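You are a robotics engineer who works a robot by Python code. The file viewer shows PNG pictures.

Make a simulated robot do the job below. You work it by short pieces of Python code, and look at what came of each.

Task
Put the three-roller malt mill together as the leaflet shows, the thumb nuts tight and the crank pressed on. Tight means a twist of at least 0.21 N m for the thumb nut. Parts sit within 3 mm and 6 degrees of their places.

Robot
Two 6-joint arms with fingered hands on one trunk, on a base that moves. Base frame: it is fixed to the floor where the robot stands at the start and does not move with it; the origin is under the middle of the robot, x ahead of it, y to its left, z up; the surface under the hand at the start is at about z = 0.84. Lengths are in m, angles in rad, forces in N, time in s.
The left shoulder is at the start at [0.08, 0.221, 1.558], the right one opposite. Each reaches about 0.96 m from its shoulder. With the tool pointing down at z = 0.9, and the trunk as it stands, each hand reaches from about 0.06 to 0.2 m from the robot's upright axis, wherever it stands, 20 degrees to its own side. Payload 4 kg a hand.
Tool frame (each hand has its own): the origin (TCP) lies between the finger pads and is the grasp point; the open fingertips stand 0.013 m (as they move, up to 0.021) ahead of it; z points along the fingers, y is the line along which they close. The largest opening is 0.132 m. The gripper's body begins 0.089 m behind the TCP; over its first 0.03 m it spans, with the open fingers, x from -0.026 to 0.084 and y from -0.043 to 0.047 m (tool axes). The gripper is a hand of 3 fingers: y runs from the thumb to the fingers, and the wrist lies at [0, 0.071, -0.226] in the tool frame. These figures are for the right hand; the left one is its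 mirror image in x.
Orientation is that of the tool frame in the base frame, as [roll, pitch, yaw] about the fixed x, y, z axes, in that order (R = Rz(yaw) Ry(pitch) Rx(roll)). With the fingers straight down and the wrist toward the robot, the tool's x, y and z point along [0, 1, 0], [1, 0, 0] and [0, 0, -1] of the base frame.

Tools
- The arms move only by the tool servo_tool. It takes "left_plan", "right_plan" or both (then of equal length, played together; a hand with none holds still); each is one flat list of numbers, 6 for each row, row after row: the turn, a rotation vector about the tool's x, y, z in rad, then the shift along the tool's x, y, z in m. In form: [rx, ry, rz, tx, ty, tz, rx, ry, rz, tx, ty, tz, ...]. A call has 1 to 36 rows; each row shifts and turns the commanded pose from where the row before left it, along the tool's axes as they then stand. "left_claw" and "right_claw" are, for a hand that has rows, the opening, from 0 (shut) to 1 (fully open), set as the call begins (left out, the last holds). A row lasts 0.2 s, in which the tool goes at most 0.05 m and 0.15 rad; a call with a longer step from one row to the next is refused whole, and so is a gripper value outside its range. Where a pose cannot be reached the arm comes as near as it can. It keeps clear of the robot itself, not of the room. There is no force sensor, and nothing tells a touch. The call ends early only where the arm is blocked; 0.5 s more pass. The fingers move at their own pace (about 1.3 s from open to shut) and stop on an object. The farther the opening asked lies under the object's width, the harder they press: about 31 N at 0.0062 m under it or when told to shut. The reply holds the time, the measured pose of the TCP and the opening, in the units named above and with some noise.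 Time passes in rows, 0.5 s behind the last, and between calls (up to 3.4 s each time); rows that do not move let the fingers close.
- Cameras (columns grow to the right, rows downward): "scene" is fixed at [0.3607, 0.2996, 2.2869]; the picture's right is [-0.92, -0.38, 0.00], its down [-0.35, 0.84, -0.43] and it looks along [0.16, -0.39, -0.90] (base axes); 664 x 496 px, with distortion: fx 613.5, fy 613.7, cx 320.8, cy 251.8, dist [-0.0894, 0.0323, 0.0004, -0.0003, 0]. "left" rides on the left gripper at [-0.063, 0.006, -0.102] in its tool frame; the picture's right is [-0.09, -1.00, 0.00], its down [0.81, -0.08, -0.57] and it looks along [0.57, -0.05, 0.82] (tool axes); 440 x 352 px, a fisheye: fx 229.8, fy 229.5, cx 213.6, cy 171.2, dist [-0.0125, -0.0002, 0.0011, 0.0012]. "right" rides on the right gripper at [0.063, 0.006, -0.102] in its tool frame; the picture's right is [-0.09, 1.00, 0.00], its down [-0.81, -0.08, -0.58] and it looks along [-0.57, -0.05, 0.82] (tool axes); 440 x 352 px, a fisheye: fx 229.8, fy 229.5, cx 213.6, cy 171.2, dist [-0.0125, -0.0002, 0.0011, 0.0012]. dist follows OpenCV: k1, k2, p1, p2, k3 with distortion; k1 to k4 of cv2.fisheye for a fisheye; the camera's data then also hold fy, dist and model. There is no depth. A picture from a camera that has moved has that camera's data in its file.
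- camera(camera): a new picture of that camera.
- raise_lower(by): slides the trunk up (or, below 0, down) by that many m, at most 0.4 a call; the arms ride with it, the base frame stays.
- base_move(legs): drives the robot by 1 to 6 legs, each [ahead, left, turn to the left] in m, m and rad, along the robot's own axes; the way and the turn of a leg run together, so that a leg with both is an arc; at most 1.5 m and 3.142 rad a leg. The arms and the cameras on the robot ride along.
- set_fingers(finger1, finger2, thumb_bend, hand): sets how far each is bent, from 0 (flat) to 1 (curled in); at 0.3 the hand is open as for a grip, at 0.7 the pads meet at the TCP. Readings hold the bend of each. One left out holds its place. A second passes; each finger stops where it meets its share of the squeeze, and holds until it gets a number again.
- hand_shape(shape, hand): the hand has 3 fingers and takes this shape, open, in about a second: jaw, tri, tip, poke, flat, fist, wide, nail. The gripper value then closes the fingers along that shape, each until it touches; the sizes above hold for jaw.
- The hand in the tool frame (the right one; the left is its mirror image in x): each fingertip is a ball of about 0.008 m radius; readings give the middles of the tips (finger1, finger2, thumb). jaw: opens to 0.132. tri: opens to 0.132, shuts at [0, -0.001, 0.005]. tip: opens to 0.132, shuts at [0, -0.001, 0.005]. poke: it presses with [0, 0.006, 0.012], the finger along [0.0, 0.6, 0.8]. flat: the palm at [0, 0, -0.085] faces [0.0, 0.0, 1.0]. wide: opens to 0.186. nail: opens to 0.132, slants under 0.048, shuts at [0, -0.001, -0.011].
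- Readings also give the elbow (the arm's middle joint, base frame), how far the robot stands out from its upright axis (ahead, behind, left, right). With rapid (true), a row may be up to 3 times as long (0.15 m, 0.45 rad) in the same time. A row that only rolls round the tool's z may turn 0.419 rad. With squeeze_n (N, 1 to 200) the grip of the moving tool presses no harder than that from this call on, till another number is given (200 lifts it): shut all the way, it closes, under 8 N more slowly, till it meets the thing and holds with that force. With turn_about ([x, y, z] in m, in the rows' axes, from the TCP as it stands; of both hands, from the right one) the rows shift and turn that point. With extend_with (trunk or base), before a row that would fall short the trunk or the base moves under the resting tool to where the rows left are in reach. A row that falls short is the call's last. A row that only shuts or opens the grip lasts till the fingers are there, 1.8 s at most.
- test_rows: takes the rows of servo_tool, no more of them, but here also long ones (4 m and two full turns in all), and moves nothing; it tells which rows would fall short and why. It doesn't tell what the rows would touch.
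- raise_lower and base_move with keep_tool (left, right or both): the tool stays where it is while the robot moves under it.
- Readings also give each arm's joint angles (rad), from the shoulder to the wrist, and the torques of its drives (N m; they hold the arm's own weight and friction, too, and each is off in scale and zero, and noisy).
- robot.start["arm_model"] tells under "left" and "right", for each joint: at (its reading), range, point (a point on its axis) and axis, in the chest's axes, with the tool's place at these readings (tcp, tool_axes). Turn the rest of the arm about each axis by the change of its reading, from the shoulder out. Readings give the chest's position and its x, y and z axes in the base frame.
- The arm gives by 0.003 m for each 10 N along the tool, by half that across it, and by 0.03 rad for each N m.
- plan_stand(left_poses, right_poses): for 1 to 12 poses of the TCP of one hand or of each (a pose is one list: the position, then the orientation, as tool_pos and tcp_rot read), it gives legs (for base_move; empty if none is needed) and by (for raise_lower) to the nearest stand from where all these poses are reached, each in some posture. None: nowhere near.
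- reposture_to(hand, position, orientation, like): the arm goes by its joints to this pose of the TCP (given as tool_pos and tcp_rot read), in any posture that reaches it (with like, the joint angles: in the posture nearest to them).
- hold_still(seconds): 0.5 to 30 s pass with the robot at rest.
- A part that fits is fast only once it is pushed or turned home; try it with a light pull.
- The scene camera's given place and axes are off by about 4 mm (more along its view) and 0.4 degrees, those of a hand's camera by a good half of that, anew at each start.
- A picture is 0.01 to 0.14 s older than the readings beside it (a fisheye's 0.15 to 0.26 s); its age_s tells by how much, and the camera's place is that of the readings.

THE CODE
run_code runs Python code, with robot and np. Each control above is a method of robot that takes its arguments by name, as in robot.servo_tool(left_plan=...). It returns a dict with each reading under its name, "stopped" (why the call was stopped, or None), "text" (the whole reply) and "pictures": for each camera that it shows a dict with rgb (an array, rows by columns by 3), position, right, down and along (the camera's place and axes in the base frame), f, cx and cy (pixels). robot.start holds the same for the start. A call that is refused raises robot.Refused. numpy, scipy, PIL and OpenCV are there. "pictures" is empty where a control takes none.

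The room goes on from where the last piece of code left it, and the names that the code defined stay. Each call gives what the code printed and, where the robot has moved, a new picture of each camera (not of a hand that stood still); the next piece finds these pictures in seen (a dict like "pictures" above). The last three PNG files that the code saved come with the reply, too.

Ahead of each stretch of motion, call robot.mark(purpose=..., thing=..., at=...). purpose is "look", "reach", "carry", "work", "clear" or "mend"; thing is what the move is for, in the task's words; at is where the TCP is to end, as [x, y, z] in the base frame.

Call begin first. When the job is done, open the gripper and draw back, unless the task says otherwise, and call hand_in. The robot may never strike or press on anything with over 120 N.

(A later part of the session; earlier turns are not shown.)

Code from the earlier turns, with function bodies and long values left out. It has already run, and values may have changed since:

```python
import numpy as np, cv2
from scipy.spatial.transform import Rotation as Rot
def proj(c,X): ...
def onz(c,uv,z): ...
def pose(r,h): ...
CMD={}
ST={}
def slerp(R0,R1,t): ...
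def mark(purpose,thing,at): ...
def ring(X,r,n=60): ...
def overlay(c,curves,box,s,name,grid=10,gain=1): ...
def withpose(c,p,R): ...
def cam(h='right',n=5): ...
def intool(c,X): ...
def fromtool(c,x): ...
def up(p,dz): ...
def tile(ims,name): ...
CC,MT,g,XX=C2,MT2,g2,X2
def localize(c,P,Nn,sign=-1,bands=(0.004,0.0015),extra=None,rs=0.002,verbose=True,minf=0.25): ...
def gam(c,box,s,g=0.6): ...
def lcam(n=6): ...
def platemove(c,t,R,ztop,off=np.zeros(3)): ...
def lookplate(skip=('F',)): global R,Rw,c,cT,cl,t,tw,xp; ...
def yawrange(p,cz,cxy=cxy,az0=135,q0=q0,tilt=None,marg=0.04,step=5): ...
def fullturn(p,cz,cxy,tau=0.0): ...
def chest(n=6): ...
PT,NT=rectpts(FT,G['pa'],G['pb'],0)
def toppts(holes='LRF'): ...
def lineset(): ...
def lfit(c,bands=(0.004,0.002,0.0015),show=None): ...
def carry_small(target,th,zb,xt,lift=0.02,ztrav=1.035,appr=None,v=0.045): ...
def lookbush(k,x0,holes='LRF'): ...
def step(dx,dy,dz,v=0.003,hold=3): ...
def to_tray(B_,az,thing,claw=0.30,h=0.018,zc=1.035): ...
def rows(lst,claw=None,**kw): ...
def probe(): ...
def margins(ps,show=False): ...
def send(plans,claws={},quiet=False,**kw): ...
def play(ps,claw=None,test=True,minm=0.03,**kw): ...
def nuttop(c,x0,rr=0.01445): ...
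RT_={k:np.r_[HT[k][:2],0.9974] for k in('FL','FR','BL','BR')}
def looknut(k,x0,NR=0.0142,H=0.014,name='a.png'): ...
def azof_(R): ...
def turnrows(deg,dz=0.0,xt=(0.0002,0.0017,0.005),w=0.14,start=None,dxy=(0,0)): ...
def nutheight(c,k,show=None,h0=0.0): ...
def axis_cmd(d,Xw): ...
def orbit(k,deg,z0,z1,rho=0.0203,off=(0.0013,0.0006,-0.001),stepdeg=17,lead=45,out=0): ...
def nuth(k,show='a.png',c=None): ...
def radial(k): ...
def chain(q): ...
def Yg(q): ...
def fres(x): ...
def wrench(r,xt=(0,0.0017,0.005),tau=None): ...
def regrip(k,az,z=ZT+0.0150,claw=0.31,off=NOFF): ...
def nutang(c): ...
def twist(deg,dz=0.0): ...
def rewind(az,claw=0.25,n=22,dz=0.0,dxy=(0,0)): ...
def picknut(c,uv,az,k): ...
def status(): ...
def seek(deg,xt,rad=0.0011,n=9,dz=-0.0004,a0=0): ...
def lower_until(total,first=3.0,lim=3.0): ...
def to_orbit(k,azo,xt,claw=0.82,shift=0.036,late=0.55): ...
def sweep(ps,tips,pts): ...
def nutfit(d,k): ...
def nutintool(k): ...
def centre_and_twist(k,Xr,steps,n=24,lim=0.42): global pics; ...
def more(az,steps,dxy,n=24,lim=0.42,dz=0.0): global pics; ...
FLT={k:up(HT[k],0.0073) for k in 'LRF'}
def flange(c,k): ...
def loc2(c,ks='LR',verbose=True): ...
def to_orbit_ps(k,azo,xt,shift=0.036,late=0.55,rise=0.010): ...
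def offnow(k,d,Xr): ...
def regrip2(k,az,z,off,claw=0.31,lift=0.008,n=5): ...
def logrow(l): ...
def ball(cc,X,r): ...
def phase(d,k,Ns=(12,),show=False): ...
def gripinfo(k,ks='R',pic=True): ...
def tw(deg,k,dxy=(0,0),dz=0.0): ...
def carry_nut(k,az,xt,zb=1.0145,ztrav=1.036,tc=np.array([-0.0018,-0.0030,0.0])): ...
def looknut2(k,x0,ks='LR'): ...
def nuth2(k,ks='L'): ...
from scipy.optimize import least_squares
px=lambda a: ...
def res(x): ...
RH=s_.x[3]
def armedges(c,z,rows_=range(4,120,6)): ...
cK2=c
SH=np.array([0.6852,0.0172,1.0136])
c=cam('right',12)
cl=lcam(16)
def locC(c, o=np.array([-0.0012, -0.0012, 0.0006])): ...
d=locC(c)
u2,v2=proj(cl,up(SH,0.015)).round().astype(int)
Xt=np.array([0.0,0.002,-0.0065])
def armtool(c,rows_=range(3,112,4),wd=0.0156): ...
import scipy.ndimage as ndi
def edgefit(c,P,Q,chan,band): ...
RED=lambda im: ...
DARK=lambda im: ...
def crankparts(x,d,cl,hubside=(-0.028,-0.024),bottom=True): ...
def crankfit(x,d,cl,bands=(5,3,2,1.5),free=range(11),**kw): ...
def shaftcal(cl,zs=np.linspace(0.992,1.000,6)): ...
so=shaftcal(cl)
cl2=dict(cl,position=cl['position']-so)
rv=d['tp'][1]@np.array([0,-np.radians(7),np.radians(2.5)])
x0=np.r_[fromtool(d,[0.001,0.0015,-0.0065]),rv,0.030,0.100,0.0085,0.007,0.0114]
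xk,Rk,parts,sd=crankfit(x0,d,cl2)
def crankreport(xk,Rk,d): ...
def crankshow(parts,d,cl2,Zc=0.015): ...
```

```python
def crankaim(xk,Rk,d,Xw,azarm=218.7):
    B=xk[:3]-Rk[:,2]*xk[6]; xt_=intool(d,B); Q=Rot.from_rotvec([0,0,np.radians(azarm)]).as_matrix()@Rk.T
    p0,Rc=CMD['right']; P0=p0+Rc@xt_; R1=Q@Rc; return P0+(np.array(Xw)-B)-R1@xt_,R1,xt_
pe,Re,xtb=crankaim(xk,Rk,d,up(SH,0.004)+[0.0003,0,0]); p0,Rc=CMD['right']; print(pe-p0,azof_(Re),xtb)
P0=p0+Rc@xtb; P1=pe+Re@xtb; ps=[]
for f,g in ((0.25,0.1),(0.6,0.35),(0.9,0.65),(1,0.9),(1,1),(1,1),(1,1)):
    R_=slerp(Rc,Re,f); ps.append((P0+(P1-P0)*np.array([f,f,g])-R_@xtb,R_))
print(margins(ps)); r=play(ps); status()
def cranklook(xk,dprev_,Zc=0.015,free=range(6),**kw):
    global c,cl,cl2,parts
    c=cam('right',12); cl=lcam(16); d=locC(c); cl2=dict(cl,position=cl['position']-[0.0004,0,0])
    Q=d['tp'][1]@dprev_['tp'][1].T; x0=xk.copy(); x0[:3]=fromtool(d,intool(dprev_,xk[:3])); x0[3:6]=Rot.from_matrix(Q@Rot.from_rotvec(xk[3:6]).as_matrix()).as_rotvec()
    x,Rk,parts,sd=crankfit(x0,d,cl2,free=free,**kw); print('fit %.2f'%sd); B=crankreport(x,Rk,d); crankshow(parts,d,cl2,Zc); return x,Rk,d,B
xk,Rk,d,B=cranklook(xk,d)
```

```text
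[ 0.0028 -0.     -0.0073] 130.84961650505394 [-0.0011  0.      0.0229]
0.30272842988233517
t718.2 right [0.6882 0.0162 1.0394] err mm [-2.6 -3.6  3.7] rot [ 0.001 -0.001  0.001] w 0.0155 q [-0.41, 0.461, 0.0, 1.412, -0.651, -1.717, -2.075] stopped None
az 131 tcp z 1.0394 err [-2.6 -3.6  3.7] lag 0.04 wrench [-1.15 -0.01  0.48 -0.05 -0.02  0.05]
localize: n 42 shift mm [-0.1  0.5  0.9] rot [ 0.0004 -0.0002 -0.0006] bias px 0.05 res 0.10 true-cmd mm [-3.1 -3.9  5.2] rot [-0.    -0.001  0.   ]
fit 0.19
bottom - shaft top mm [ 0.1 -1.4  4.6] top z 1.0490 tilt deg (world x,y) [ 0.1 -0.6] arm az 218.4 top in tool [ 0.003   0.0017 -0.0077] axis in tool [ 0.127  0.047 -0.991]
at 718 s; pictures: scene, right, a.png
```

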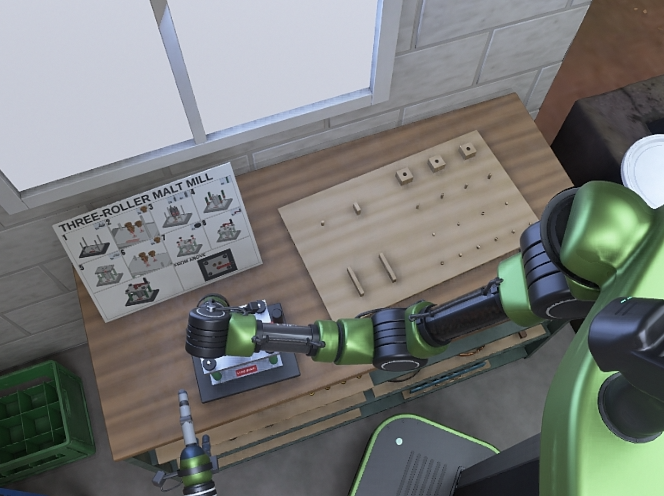

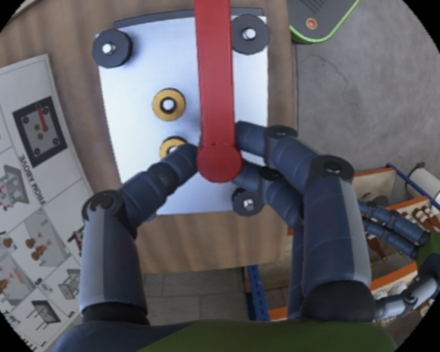

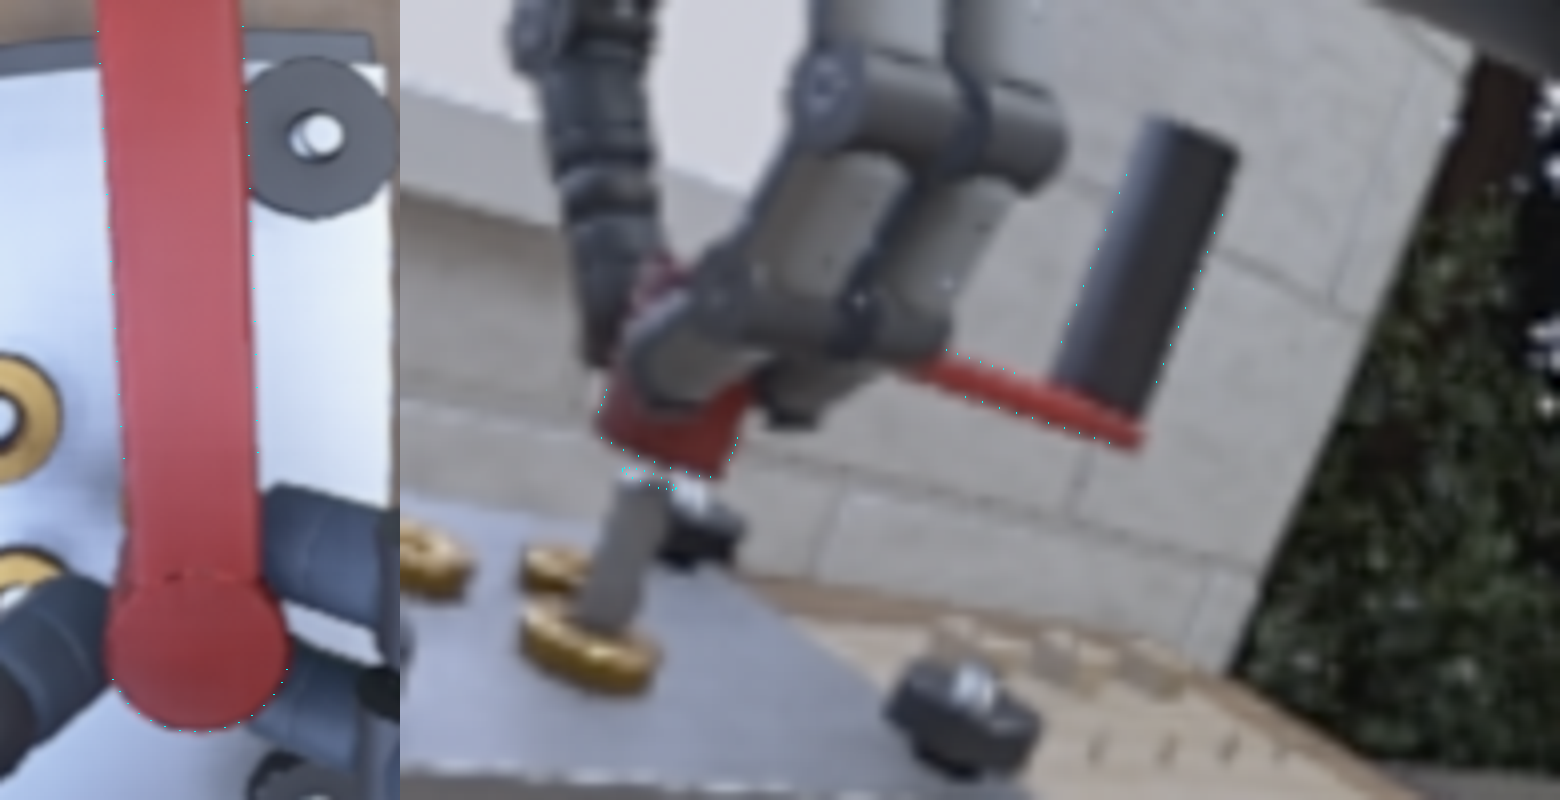

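```python
mark('carry','crank',up(SH,0.02))
rows([(0,1.2,-1.5),(0,1.4,-3.5),(0,1.4,-5.5),(0,1.4,-7.5),(0,1.4,-7.5),(0,1.4,-7.5)],quiet=True); status()
xk,Rk,d,B=cranklook(xk,d)
```

```text
az 131 tcp z 1.0313 err [-2.2 -2.6  3.1] lag 0.04 wrench [-1.78 -0.63  2.02  0.   -0.01  0.1 ]
localize: n 40 shift mm [-0.6 -0.9  0.4] rot [ 0.0005 -0.0003 -0.0003] bias px 0.08 res 0.15 true-cmd mm [-3.3 -4.7  4.4] rot [-0. -0. -0.]
fit 0.21
bottom - shaft top mm [ 0.  -1.  -3.8] top z 1.0405 tilt deg (world x,y) [ 0.1 -0.1] arm az 218.4 top in tool [ 0.0029  0.0017 -0.0076] axis in tool [ 0.122  0.054 -0.991]
at 720 s; pictures: scene, right, a.png
```

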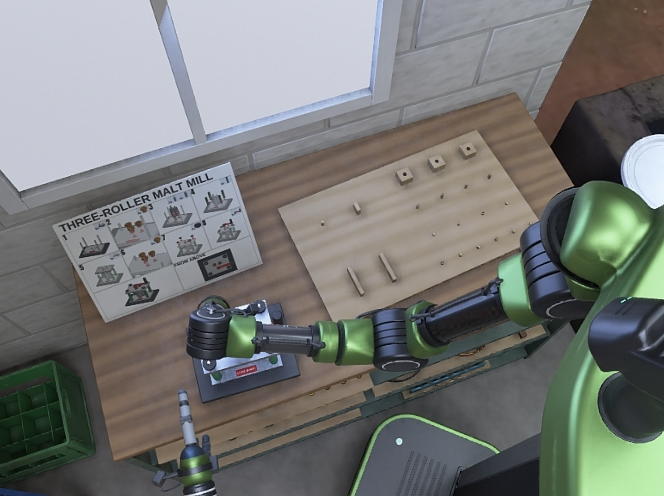

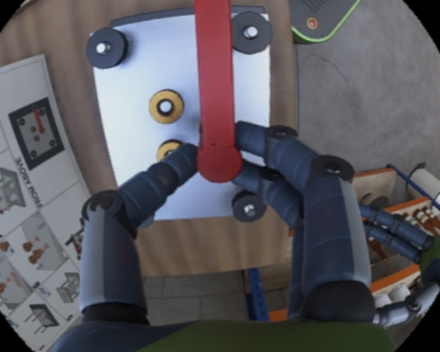

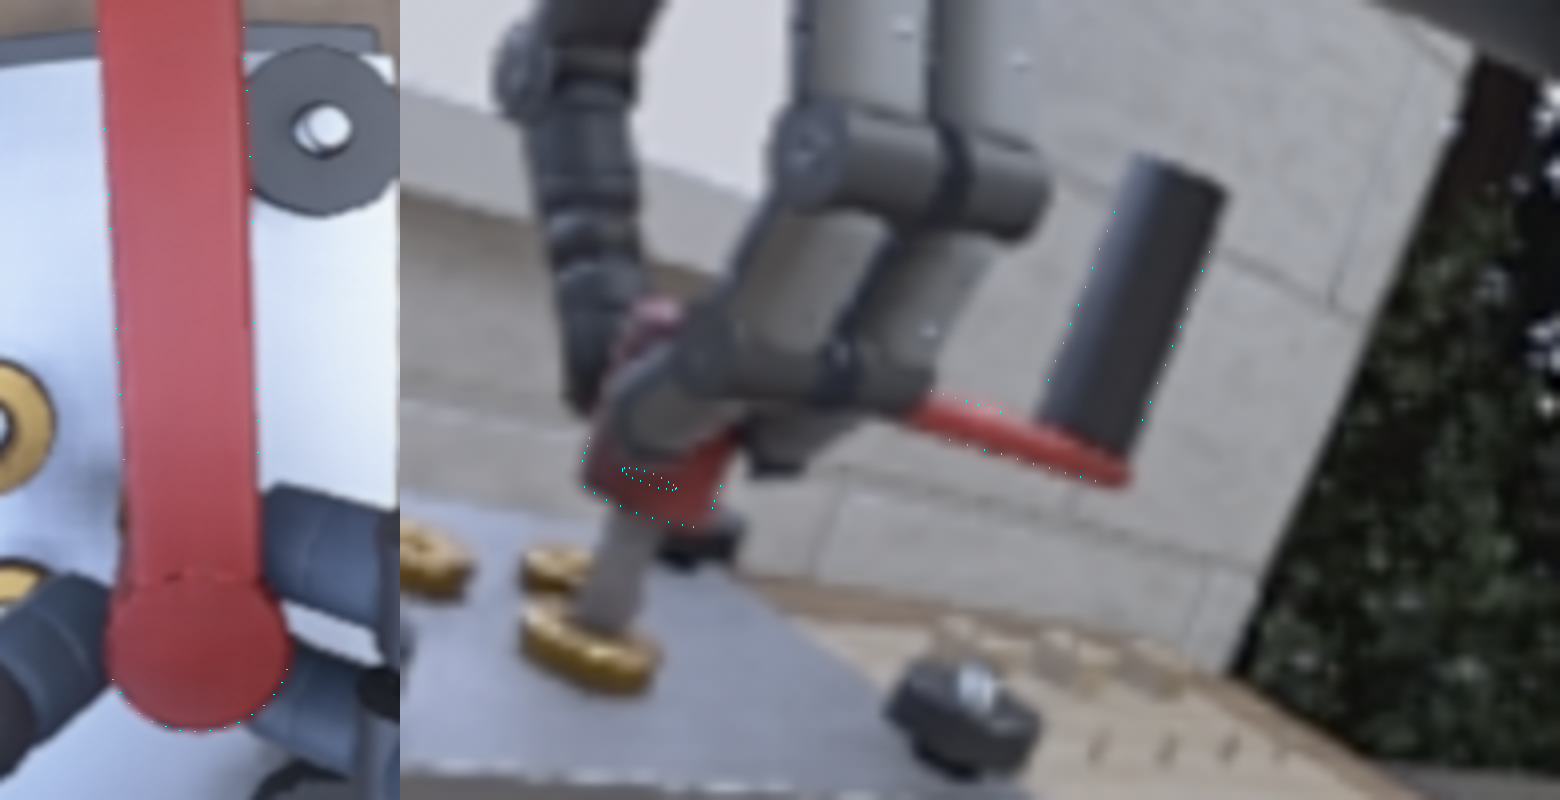

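```python
mark('work','crank',up(SH,0.0))
rows([(0,0.3,-2.5),(0,0.5,-5),(0,0.5,-7.5),(0,0.5,-10),(0,0.5,-12),(0,0.5,-12),(0,0.5,-12)],quiet=True); W=status()
xk,Rk,d,B=cranklook(xk,d,Zc=0.005)
```

```text
az 131 tcp z 1.0201 err [-0.1 -3.2  3.9] lag -0.07 wrench [-0.83  0.09  0.07 -0.01  0.01  0.19]
localize: n 37 shift mm [-0.6  0.5 -0.1] rot [-0.     -0.      0.0006] bias px 0.05 res 0.11 true-cmd mm [-2.6 -3.8  5. ] rot [-0.001  0.    -0.   ]
fit 0.21
bottom - shaft top mm [  0.2   0.6 -15.1] top z 1.0292 tilt deg (world x,y) [ 1.3 -1.2] arm az 218.1 top in tool [ 0.0031  0.0013 -0.0077] axis in tool [ 0.121  0.025 -0.992]
at 721 s; pictures: scene, right, a.png
```

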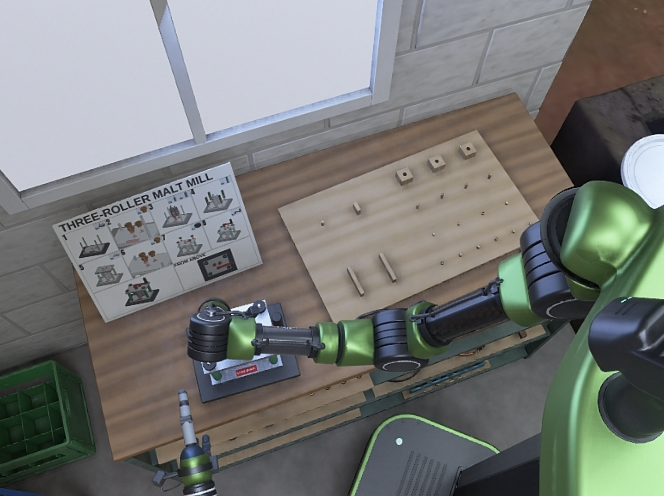

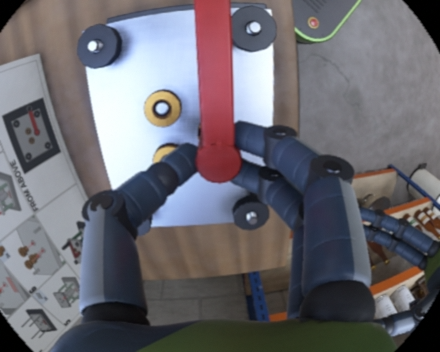

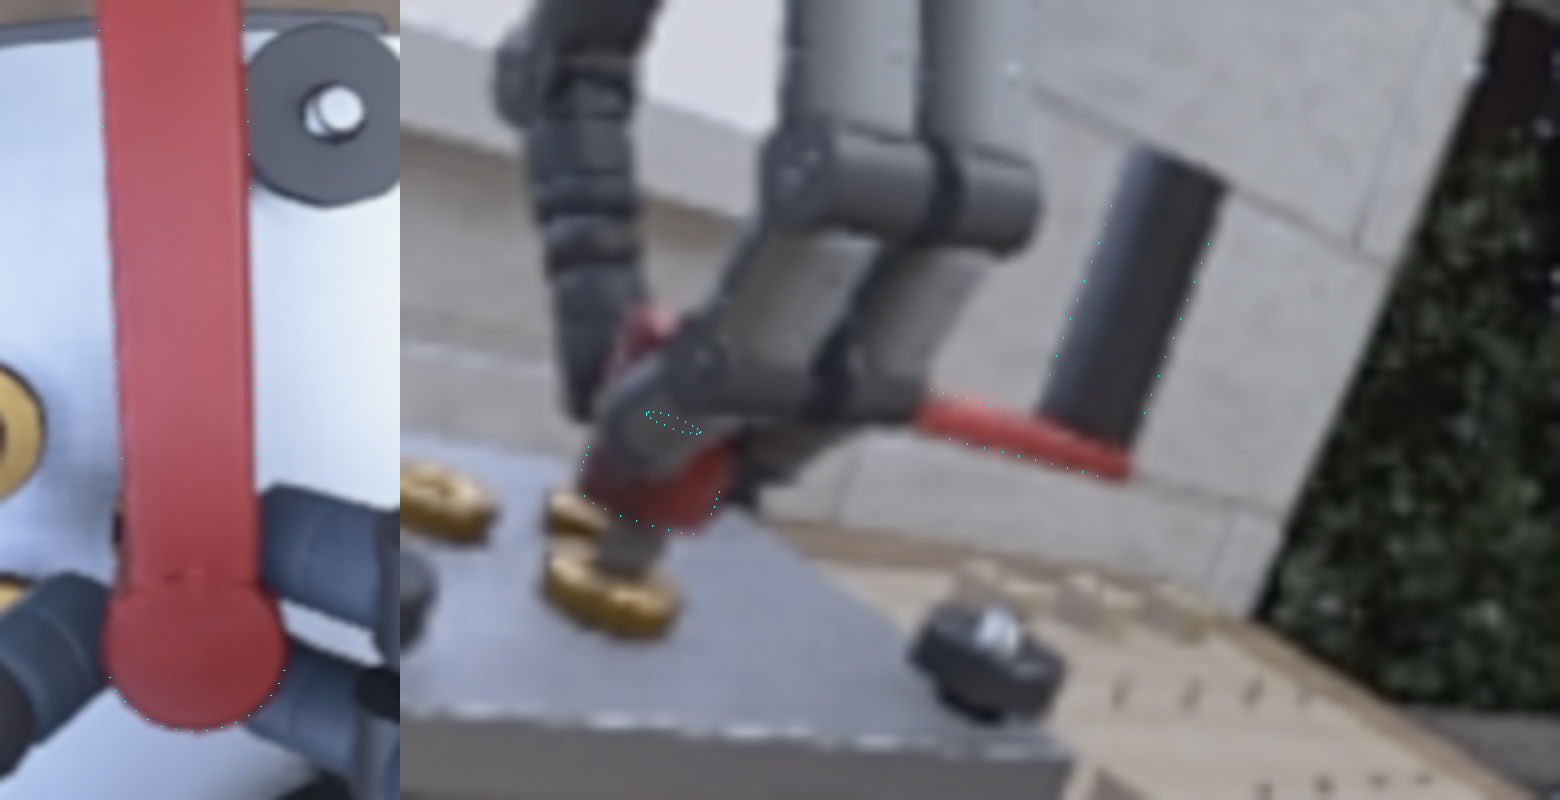

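```python
rows([(0,0,-2),(0,0,-4),(0,0,-5.5),(0,0,-7),(0,0,-7),(0,0,-7)],0.0,squeeze_n=25,quiet=True); W=status(); print(ST['r']['right_fingertips'])
xk,Rk,d,B=cranklook(xk,d,Zc=0.0)
```

```text
az 131 tcp z 1.0141 err [-0.1 -2.   4.9] lag 0.10 wrench [-1.27  0.13 -0.27 -0.01 -0.    0.14]
[[0.0117, 0.0142, 0.0042], [-0.0129, 0.0117, 0.0038], [0.0, -0.0151, 0.0029]]
localize: n 35 shift mm [-0.8 -0.2  0. ] rot [-0.0003 -0.0001 -0.0001] bias px 0.01 res 0.08 true-cmd mm [-2.5 -3.6  5.6] rot [-0.002 -0.001 -0.   ]
fit 0.27
bottom - shaft top mm [  0.6   0.2 -20.9] top z 1.0234 tilt deg (world x,y) [0.  0.8] arm az 217.7 top in tool [ 0.0031  0.0019 -0.0082] axis in tool [ 0.114  0.063 -0.992]
at 722 s; pictures: scene, right, a.png
```

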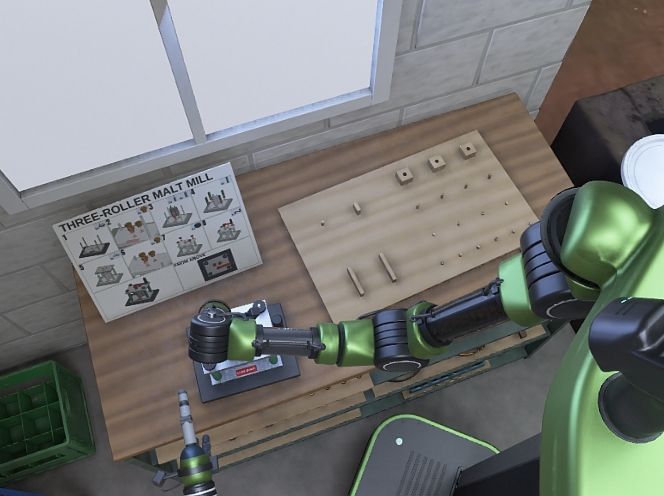

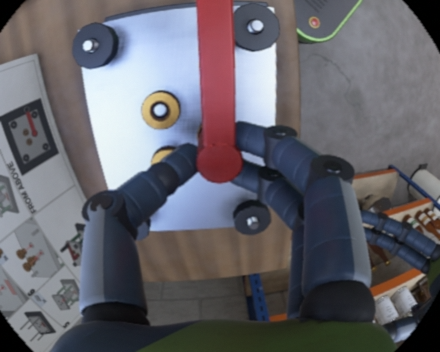

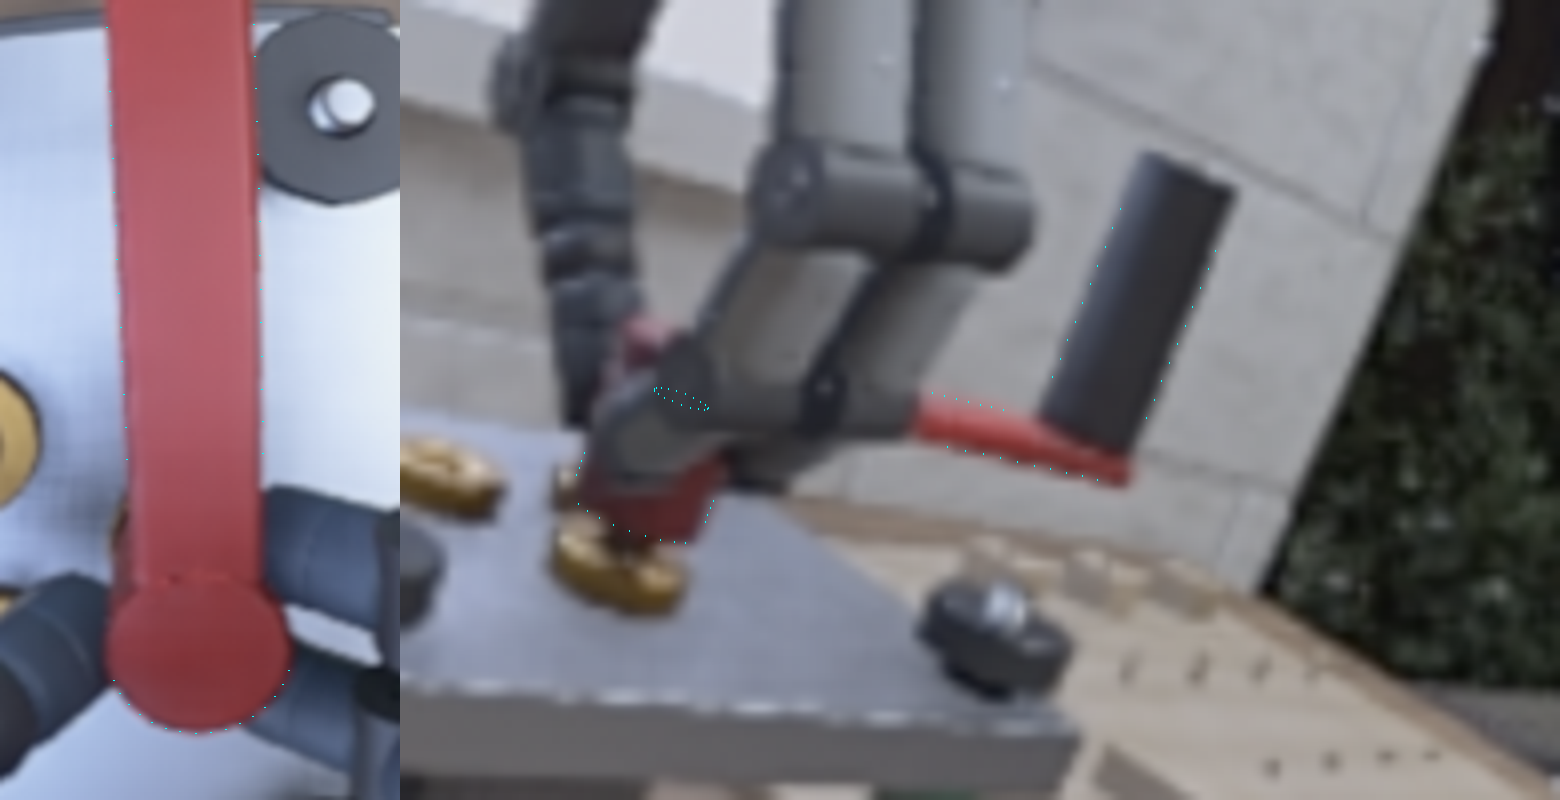

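```python
for i in range(2):
    rows([(0,0,-1.5),(0,0,-3),(0,0,-4),(0,0,-4),(0,0,-4)],quiet=True); W=status(); print(ST['r']['right_fingertips'])
    xk,Rk,d,B=cranklook(xk,d,Zc=0.0,bottom=False)
    if W[2]<-18: break
```

```text
az 131 tcp z 1.0127 err [-1.8 -2.5  7.5] lag 0.10 wrench [-0.7   0.59 -7.28  0.06  0.04  0.15]
[[0.0117, 0.0142, 0.0042], [-0.0129, 0.0117, 0.0038], [0.0, -0.0151, 0.0029]]
localize: n 37 shift mm [ 0.  -0.1 -0.5] rot [-0.0002  0.0002 -0.0006] bias px 0.01 res 0.11 true-cmd mm [-2.8 -4.1  7.9] rot [-0.    -0.003  0.   ]
fit 0.34
bottom - shaft top mm [  0.7  -0.4 -22.8] top z 1.0215 tilt deg (world x,y) [-0.3  2. ] arm az 217.8 top in tool [ 0.0025  0.0022 -0.0081] axis in tool [ 0.102  0.083 -0.991]
az 131 tcp z 1.0102 err [-0.4 -3.9  9. ] lag 0.10 wrench [  1.63   1.6  -14.3    0.03   0.04   0.09]
[[0.0115, 0.0161, 0.0043], [-0.0129, 0.0117, 0.0038], [0.0, -0.0151, 0.0029]]
localize: n 39 shift mm [-0.9  0.6  0.5] rot [ 0.0009 -0.0005 -0.001 ] bias px 0.08 res 0.07 true-cmd mm [-2.5 -4.1 11.2] rot [ 0.    -0.003  0.   ]
fit 0.35
bottom - shaft top mm [  1.3  -0.3 -24.3] top z 1.0200 tilt deg (world x,y) [0.1 3. ] arm az 217.8 top in tool [ 0.0016  0.0023 -0.0074] axis in tool [ 0.084  0.092 -0.992]
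at 725 s; pictures: scene, a.png
```

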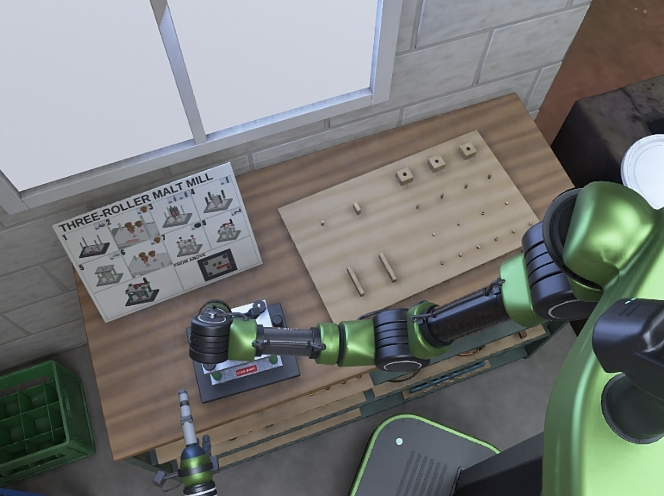

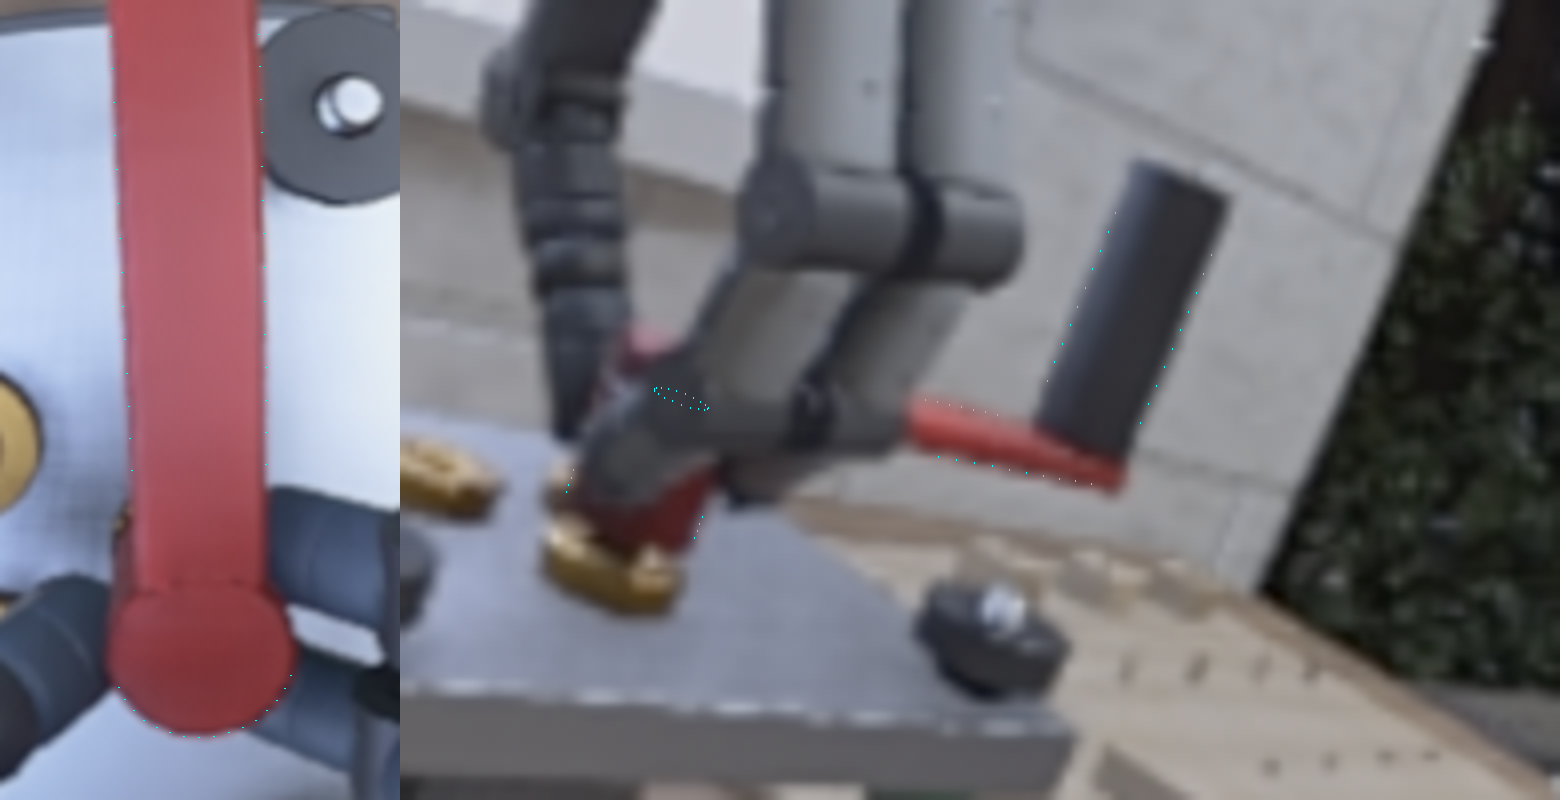

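```python
for i in range(2):
    rows([(0,0,-1.5),(0,0,-3),(0,0,-4),(0,0,-4),(0,0,-4)],quiet=True); W=status(); print(ST['r']['right_fingertips'],ST['r']['chest position'],ST['r']['left_tool_pos'])
    xk,Rk,d,B=cranklook(xk,d,Zc=0.0,bottom=False)
    if W[2]<-30 or intool(d,xk[:3])[2]<-0.0105: break
```

```text
az 131 tcp z 1.0088 err [ 1.8 -3.3 11.6] lag 0.17 wrench [  2.24   1.87 -20.86   0.05   0.08   0.06]
[[0.0115, 0.0161, 0.0043], [-0.0118, 0.0133, 0.004], [-0.0001, -0.014, 0.0026]] [0.0957, 0.0871, 1.5228] [0.6917, 0.2038, 1.0261]
localize: n 38 shift mm [-1.3  0.1  0.4] rot [ 0.001  -0.0005 -0.001 ] bias px 0.06 res 0.13 true-cmd mm [-2.1 -4.2 14. ] rot [ 0.002 -0.003  0.001]
fit 0.33
bottom - shaft top mm [  1.4  -0.2 -24.5] top z 1.0198 tilt deg (world x,y) [0.1 3.1] arm az 217.8 top in tool [ 0.0018  0.0027 -0.0083] axis in tool [ 0.081  0.095 -0.992]
az 131 tcp z 1.0089 err [-0.7 -3.7 15.7] lag 0.16 wrench [  2.22   1.74 -26.57  -0.01  -0.     0.01]
[[0.0126, 0.0166, 0.0053], [-0.0118, 0.0133, 0.004], [-0.0001, -0.014, 0.0026]] [0.0948, 0.0874, 1.5228] [0.6915, 0.204, 1.0263]
localize: n 34 shift mm [-0.   0.6  0. ] rot [ 0.0012 -0.0002 -0.0002] bias px 0.04 res 0.09 true-cmd mm [-1.7 -4.4 16.6] rot [ 0.004 -0.003  0.001]
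fit 0.32
bottom - shaft top mm [  1.2   0.2 -24.6] top z 1.0197 tilt deg (world x,y) [0.4 2.7] arm az 217.6 top in tool [ 0.002   0.0034 -0.0096] axis in tool [ 0.081  0.088 -0.993]
at 727 s; pictures: scene, a.png
```

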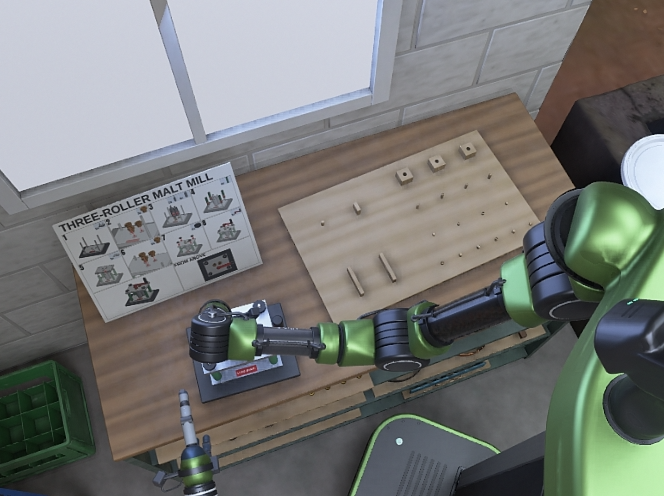

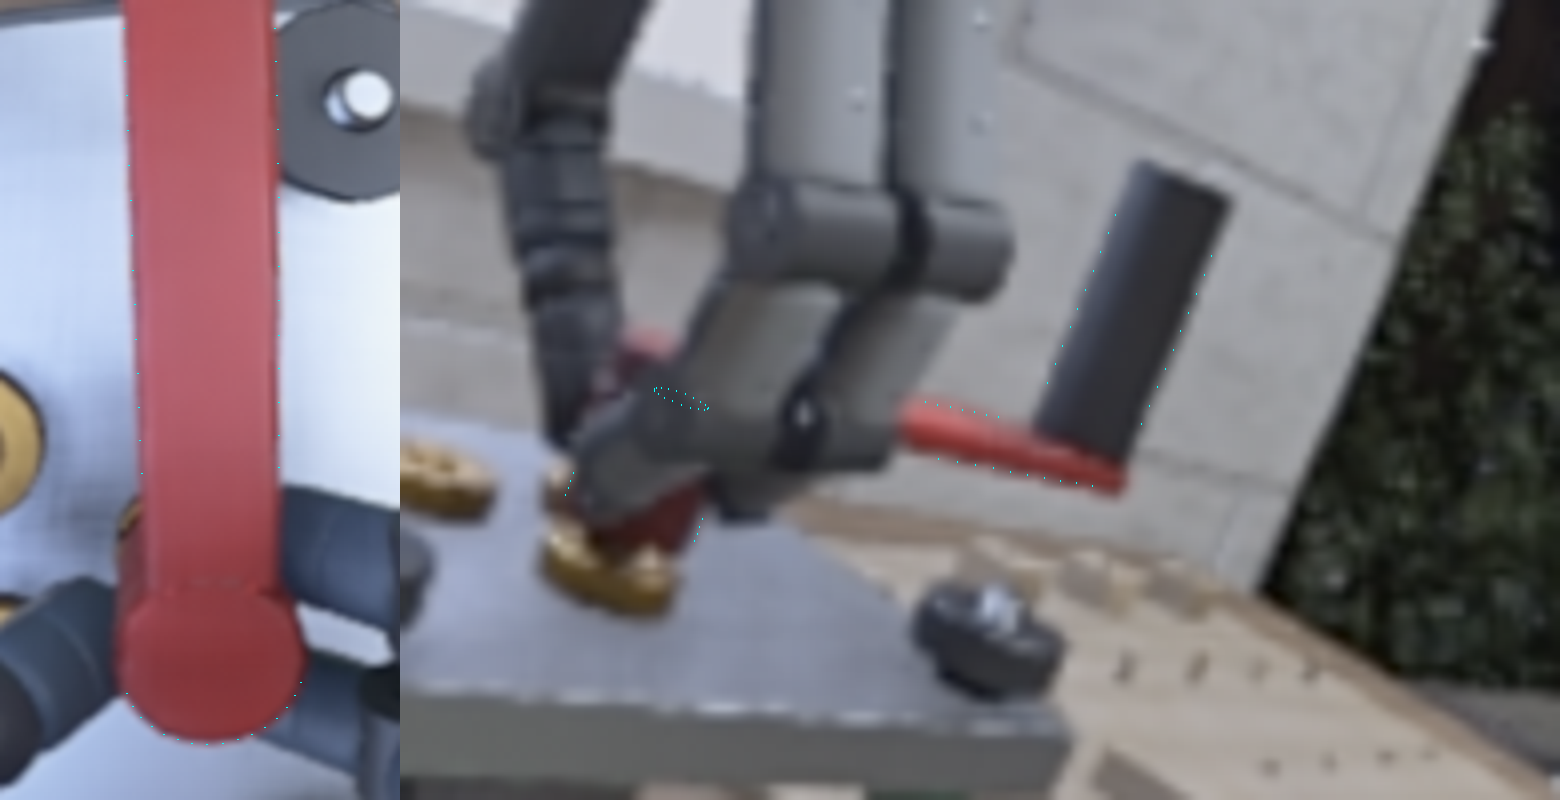

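```python
rows([(0,0,-1.5),(0,0,-3),(0,0,-4),(0,0,-4),(0,0,-4)],quiet=True); W=status(); print(ST['r']['right_fingertips'])
xk,Rk,d,B=cranklook(xk,d,Zc=0.0,bottom=False)
err=pose(ST['r'],'right')[0]-CMD['right'][0]; print(err)
```

```text
az 131 tcp z 1.0057 err [-0.1 -2.9 16.5] lag 0.10 wrench [  2.06   2.08 -29.22   0.08   0.01   0.08]
[[0.012, 0.0176, 0.0052], [-0.0119, 0.0119, 0.0042], [0.0005, -0.0131, 0.0019]]
localize: n 34 shift mm [-0.8 -0.1  0.5] rot [-0.0004 -0.0001  0.0003] bias px 0.01 res 0.06 true-cmd mm [-1.2 -4.2 17.8] rot [ 0.004 -0.006  0.003]
fit 0.30
bottom - shaft top mm [  1.    0.4 -24.9] top z 1.0194 tilt deg (world x,y) [0.7 2.5] arm az 217.4 top in tool [ 0.0028  0.0038 -0.012 ] axis in tool [ 0.077  0.08  -0.994]
[-0.0001 -0.0029  0.0165]
at 728 s; pictures: scene, a.png
```

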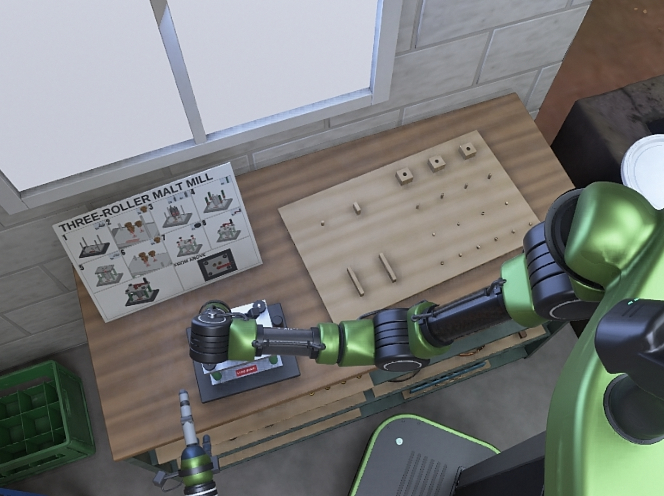

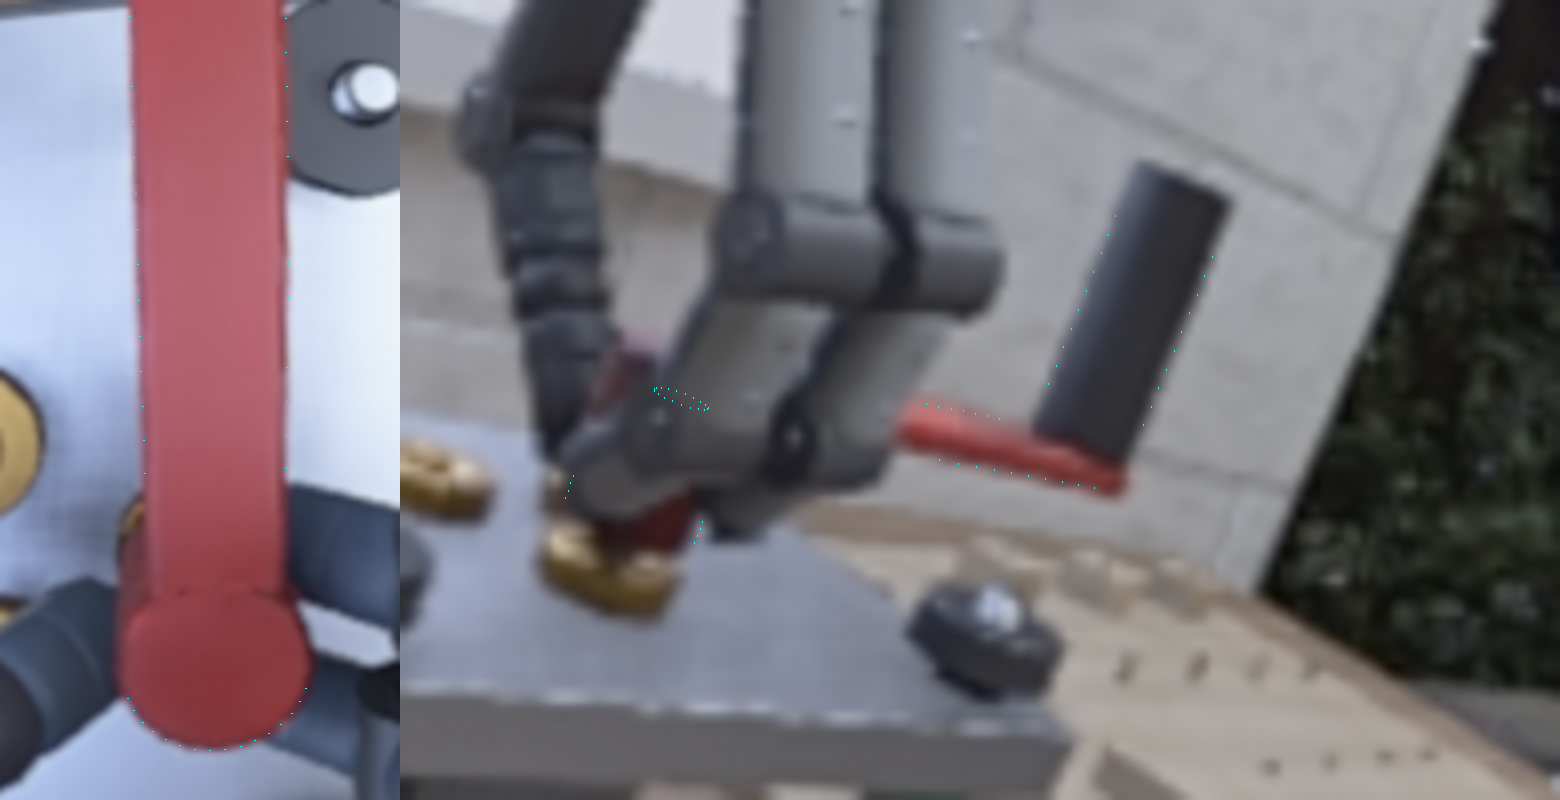

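```python
rows([(0,0,3),(0,0,6.5),(0,0,10),(0,0,12),(0,0,12),(0,0,12)],quiet=True); W=status()
xk,Rk,d,B=cranklook(xk,d,Zc=0.0,bottom=False); cl0=cl
rows([(0,0,1.5),(0,0,3),(0,0,3),(0,0,3)],quiet=True); W=status()
xk,Rk,d,B=cranklook(xk,d,Zc=0.0,bottom=False)
u2,v2=proj(cl,up(SH,-0.05)).round().astype(int)
tile([gam(x_,(u2-95,v2-70,u2+65,v2+110),5,0.7).rotate(90,expand=True) for x_ in (cl0,cl)],'b.png')
```

```text
az 131 tcp z 1.0078 err [ 0.4 -2.7  6.6] lag 0.14 wrench [-3.27  1.24 -4.39 -0.05 -0.03  0.02]
localize: n 34 shift mm [-1.   0.  -0.3] rot [ 0.0013 -0.0002 -0.0001] bias px 0.06 res 0.09 true-cmd mm [-1.5 -4.4  7. ] rot [ 0.002 -0.     0.002]
fit 0.20
bottom - shaft top mm [ -0.3  -0.4 -21.8] top z 1.0225 tilt deg (world x,y) [-0.8  0.8] arm az 216.7 top in tool [ 0.0053  0.0039 -0.0136] axis in tool [ 0.122  0.078 -0.99 ]
az 131 tcp z 1.0081 err [ 0.2 -2.9  3.9] lag 0.03 wrench [-3.32  0.3  -1.34  0.   -0.01  0.05]
localize: n 34 shift mm [-1.   0.2 -0.1] rot [ 0.0008  0.0001 -0.0008] bias px 0.06 res 0.10 true-cmd mm [-1.6 -4.5  4.5] rot [0.001 0.001 0.   ]
fit 0.20
bottom - shaft top mm [ -0.2  -0.4 -22.2] top z 1.0221 tilt deg (world x,y) [-0.7  1.1] arm az 216.5 top in tool [ 0.0049  0.0039 -0.0128] axis in tool [ 0.119  0.08  -0.99 ]
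at 730 s; pictures: scene, a.png, b.png
```

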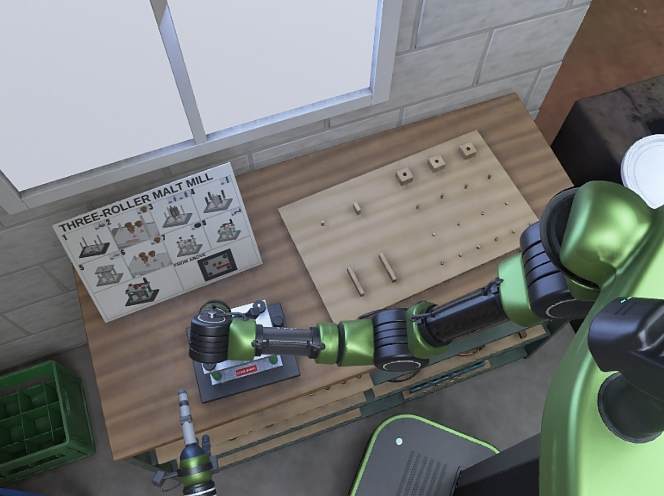

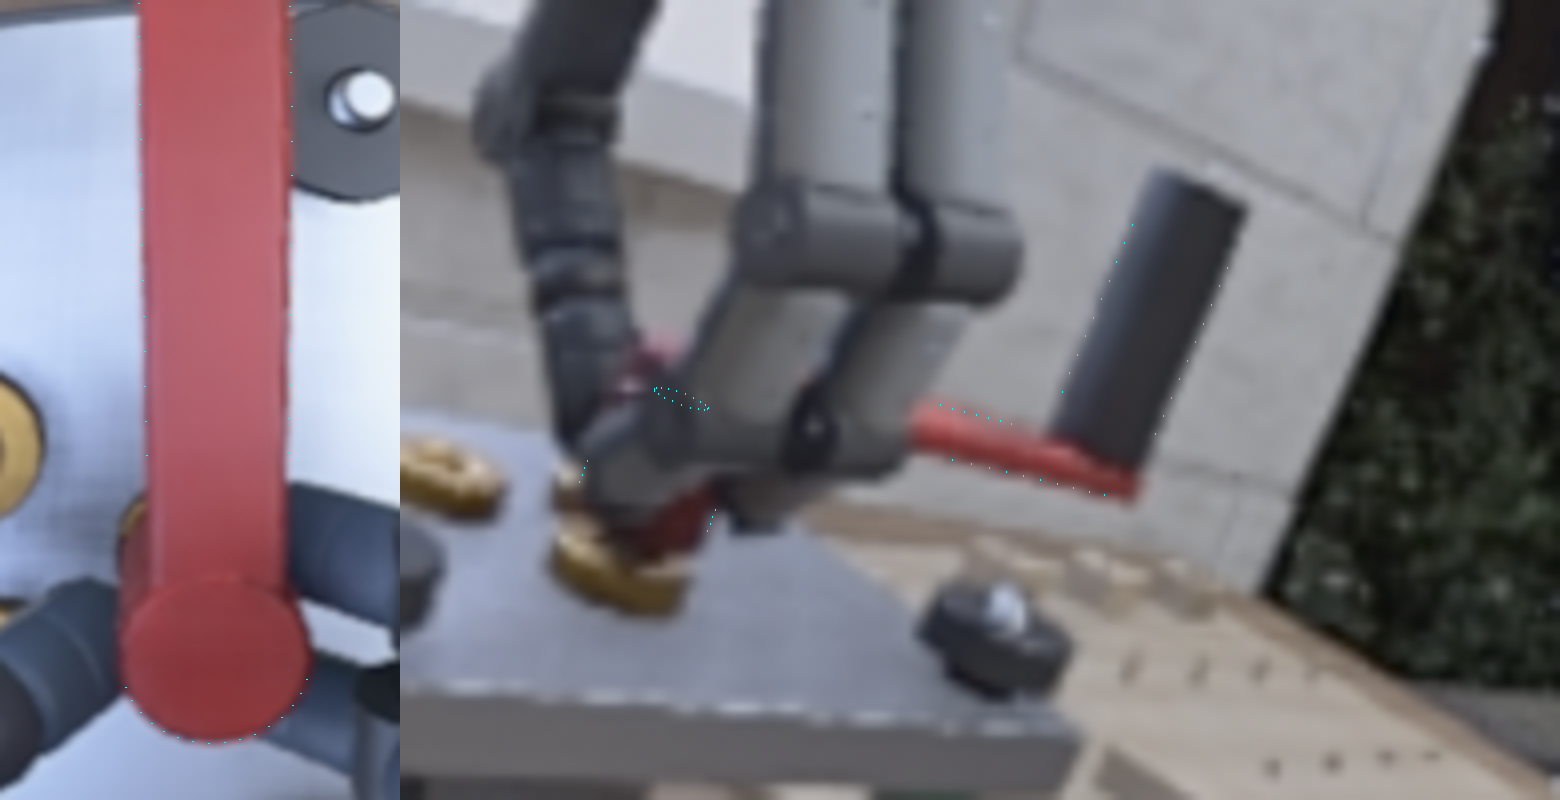

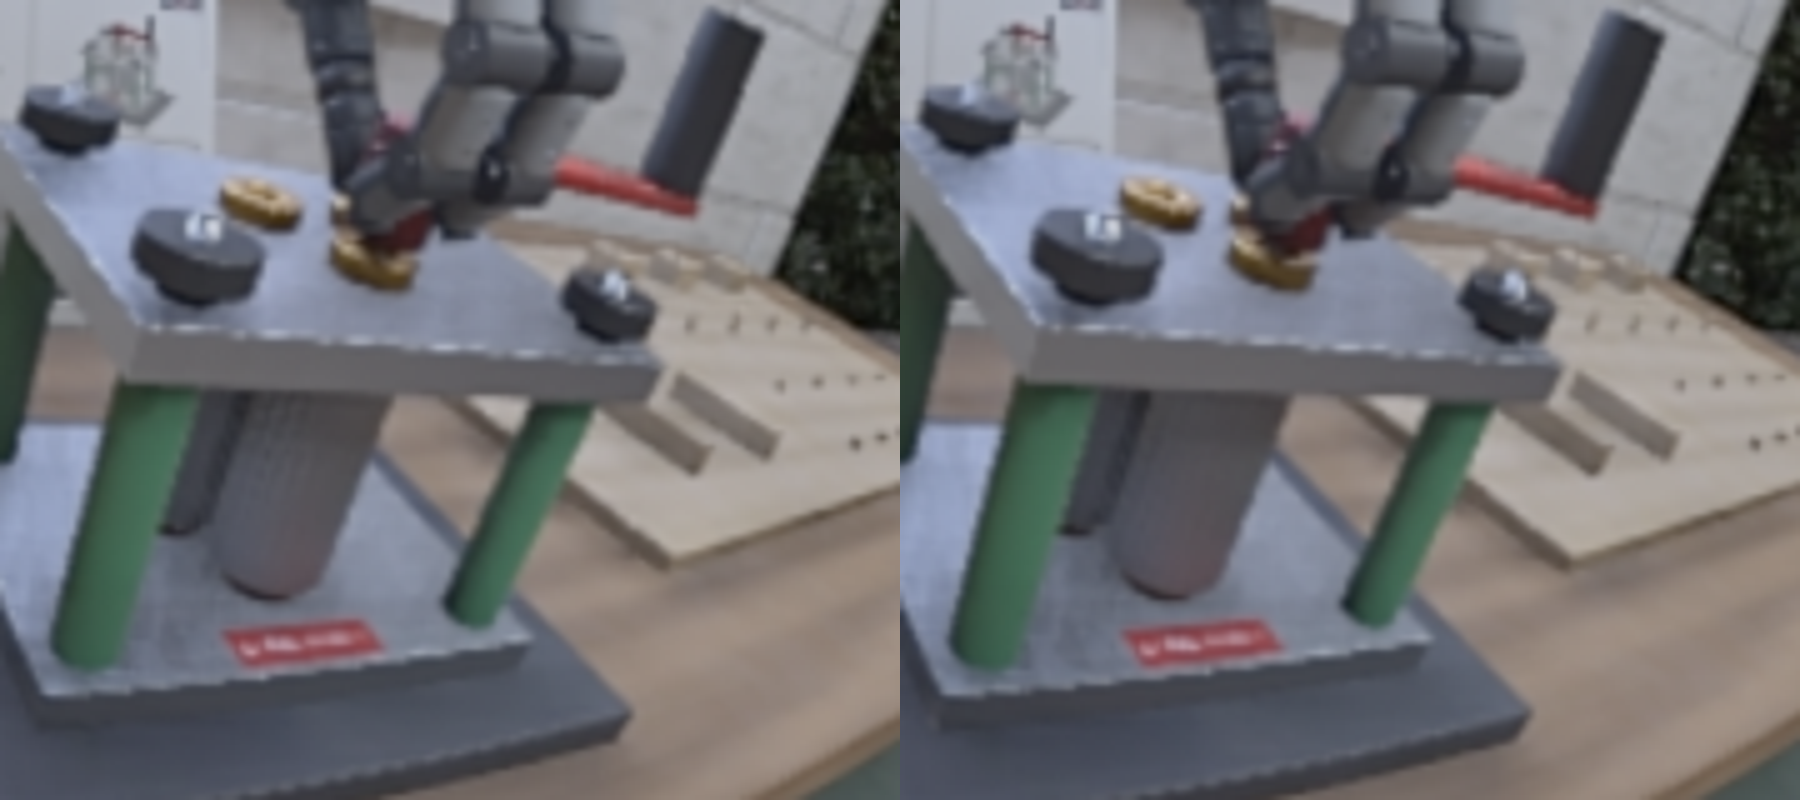

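```python
cl1=cl
rows([(0.5,0,1.5),(1.0,0,3),(1.0,0,4),(1.0,0,4),(1.0,0,4)],quiet=True); W=status()
xk,Rk,d,B=cranklook(xk,d,Zc=0.0,bottom=False)
tile([gam(x_,(u2-95,v2-70,u2+65,v2+110),5,0.7).rotate(90,expand=True) for x_ in (cl1,cl)],'b.png')
```

```text
az 131 tcp z 1.0097 err [-2.5 -3.8  1.5] lag 0.03 wrench [-0.89 -0.55  8.57 -0.06 -0.01  0.04]
localize: n 35 shift mm [-0.2 -0.2 -0.9] rot [ 0.0003  0.0002 -0.0005] bias px 0.04 res 0.09 true-cmd mm [-3.1 -4.8  1.4] rot [ 0.001  0.002 -0.001]
fit 0.21
bottom - shaft top mm [ -1.1  -0.8 -21.4] top z 1.0229 tilt deg (world x,y) [-1.1  0.5] arm az 215.3 top in tool [ 0.0057  0.004  -0.0126] axis in tool [ 0.131  0.077 -0.988]
at 731 s; pictures: scene, a.png, b.png
```

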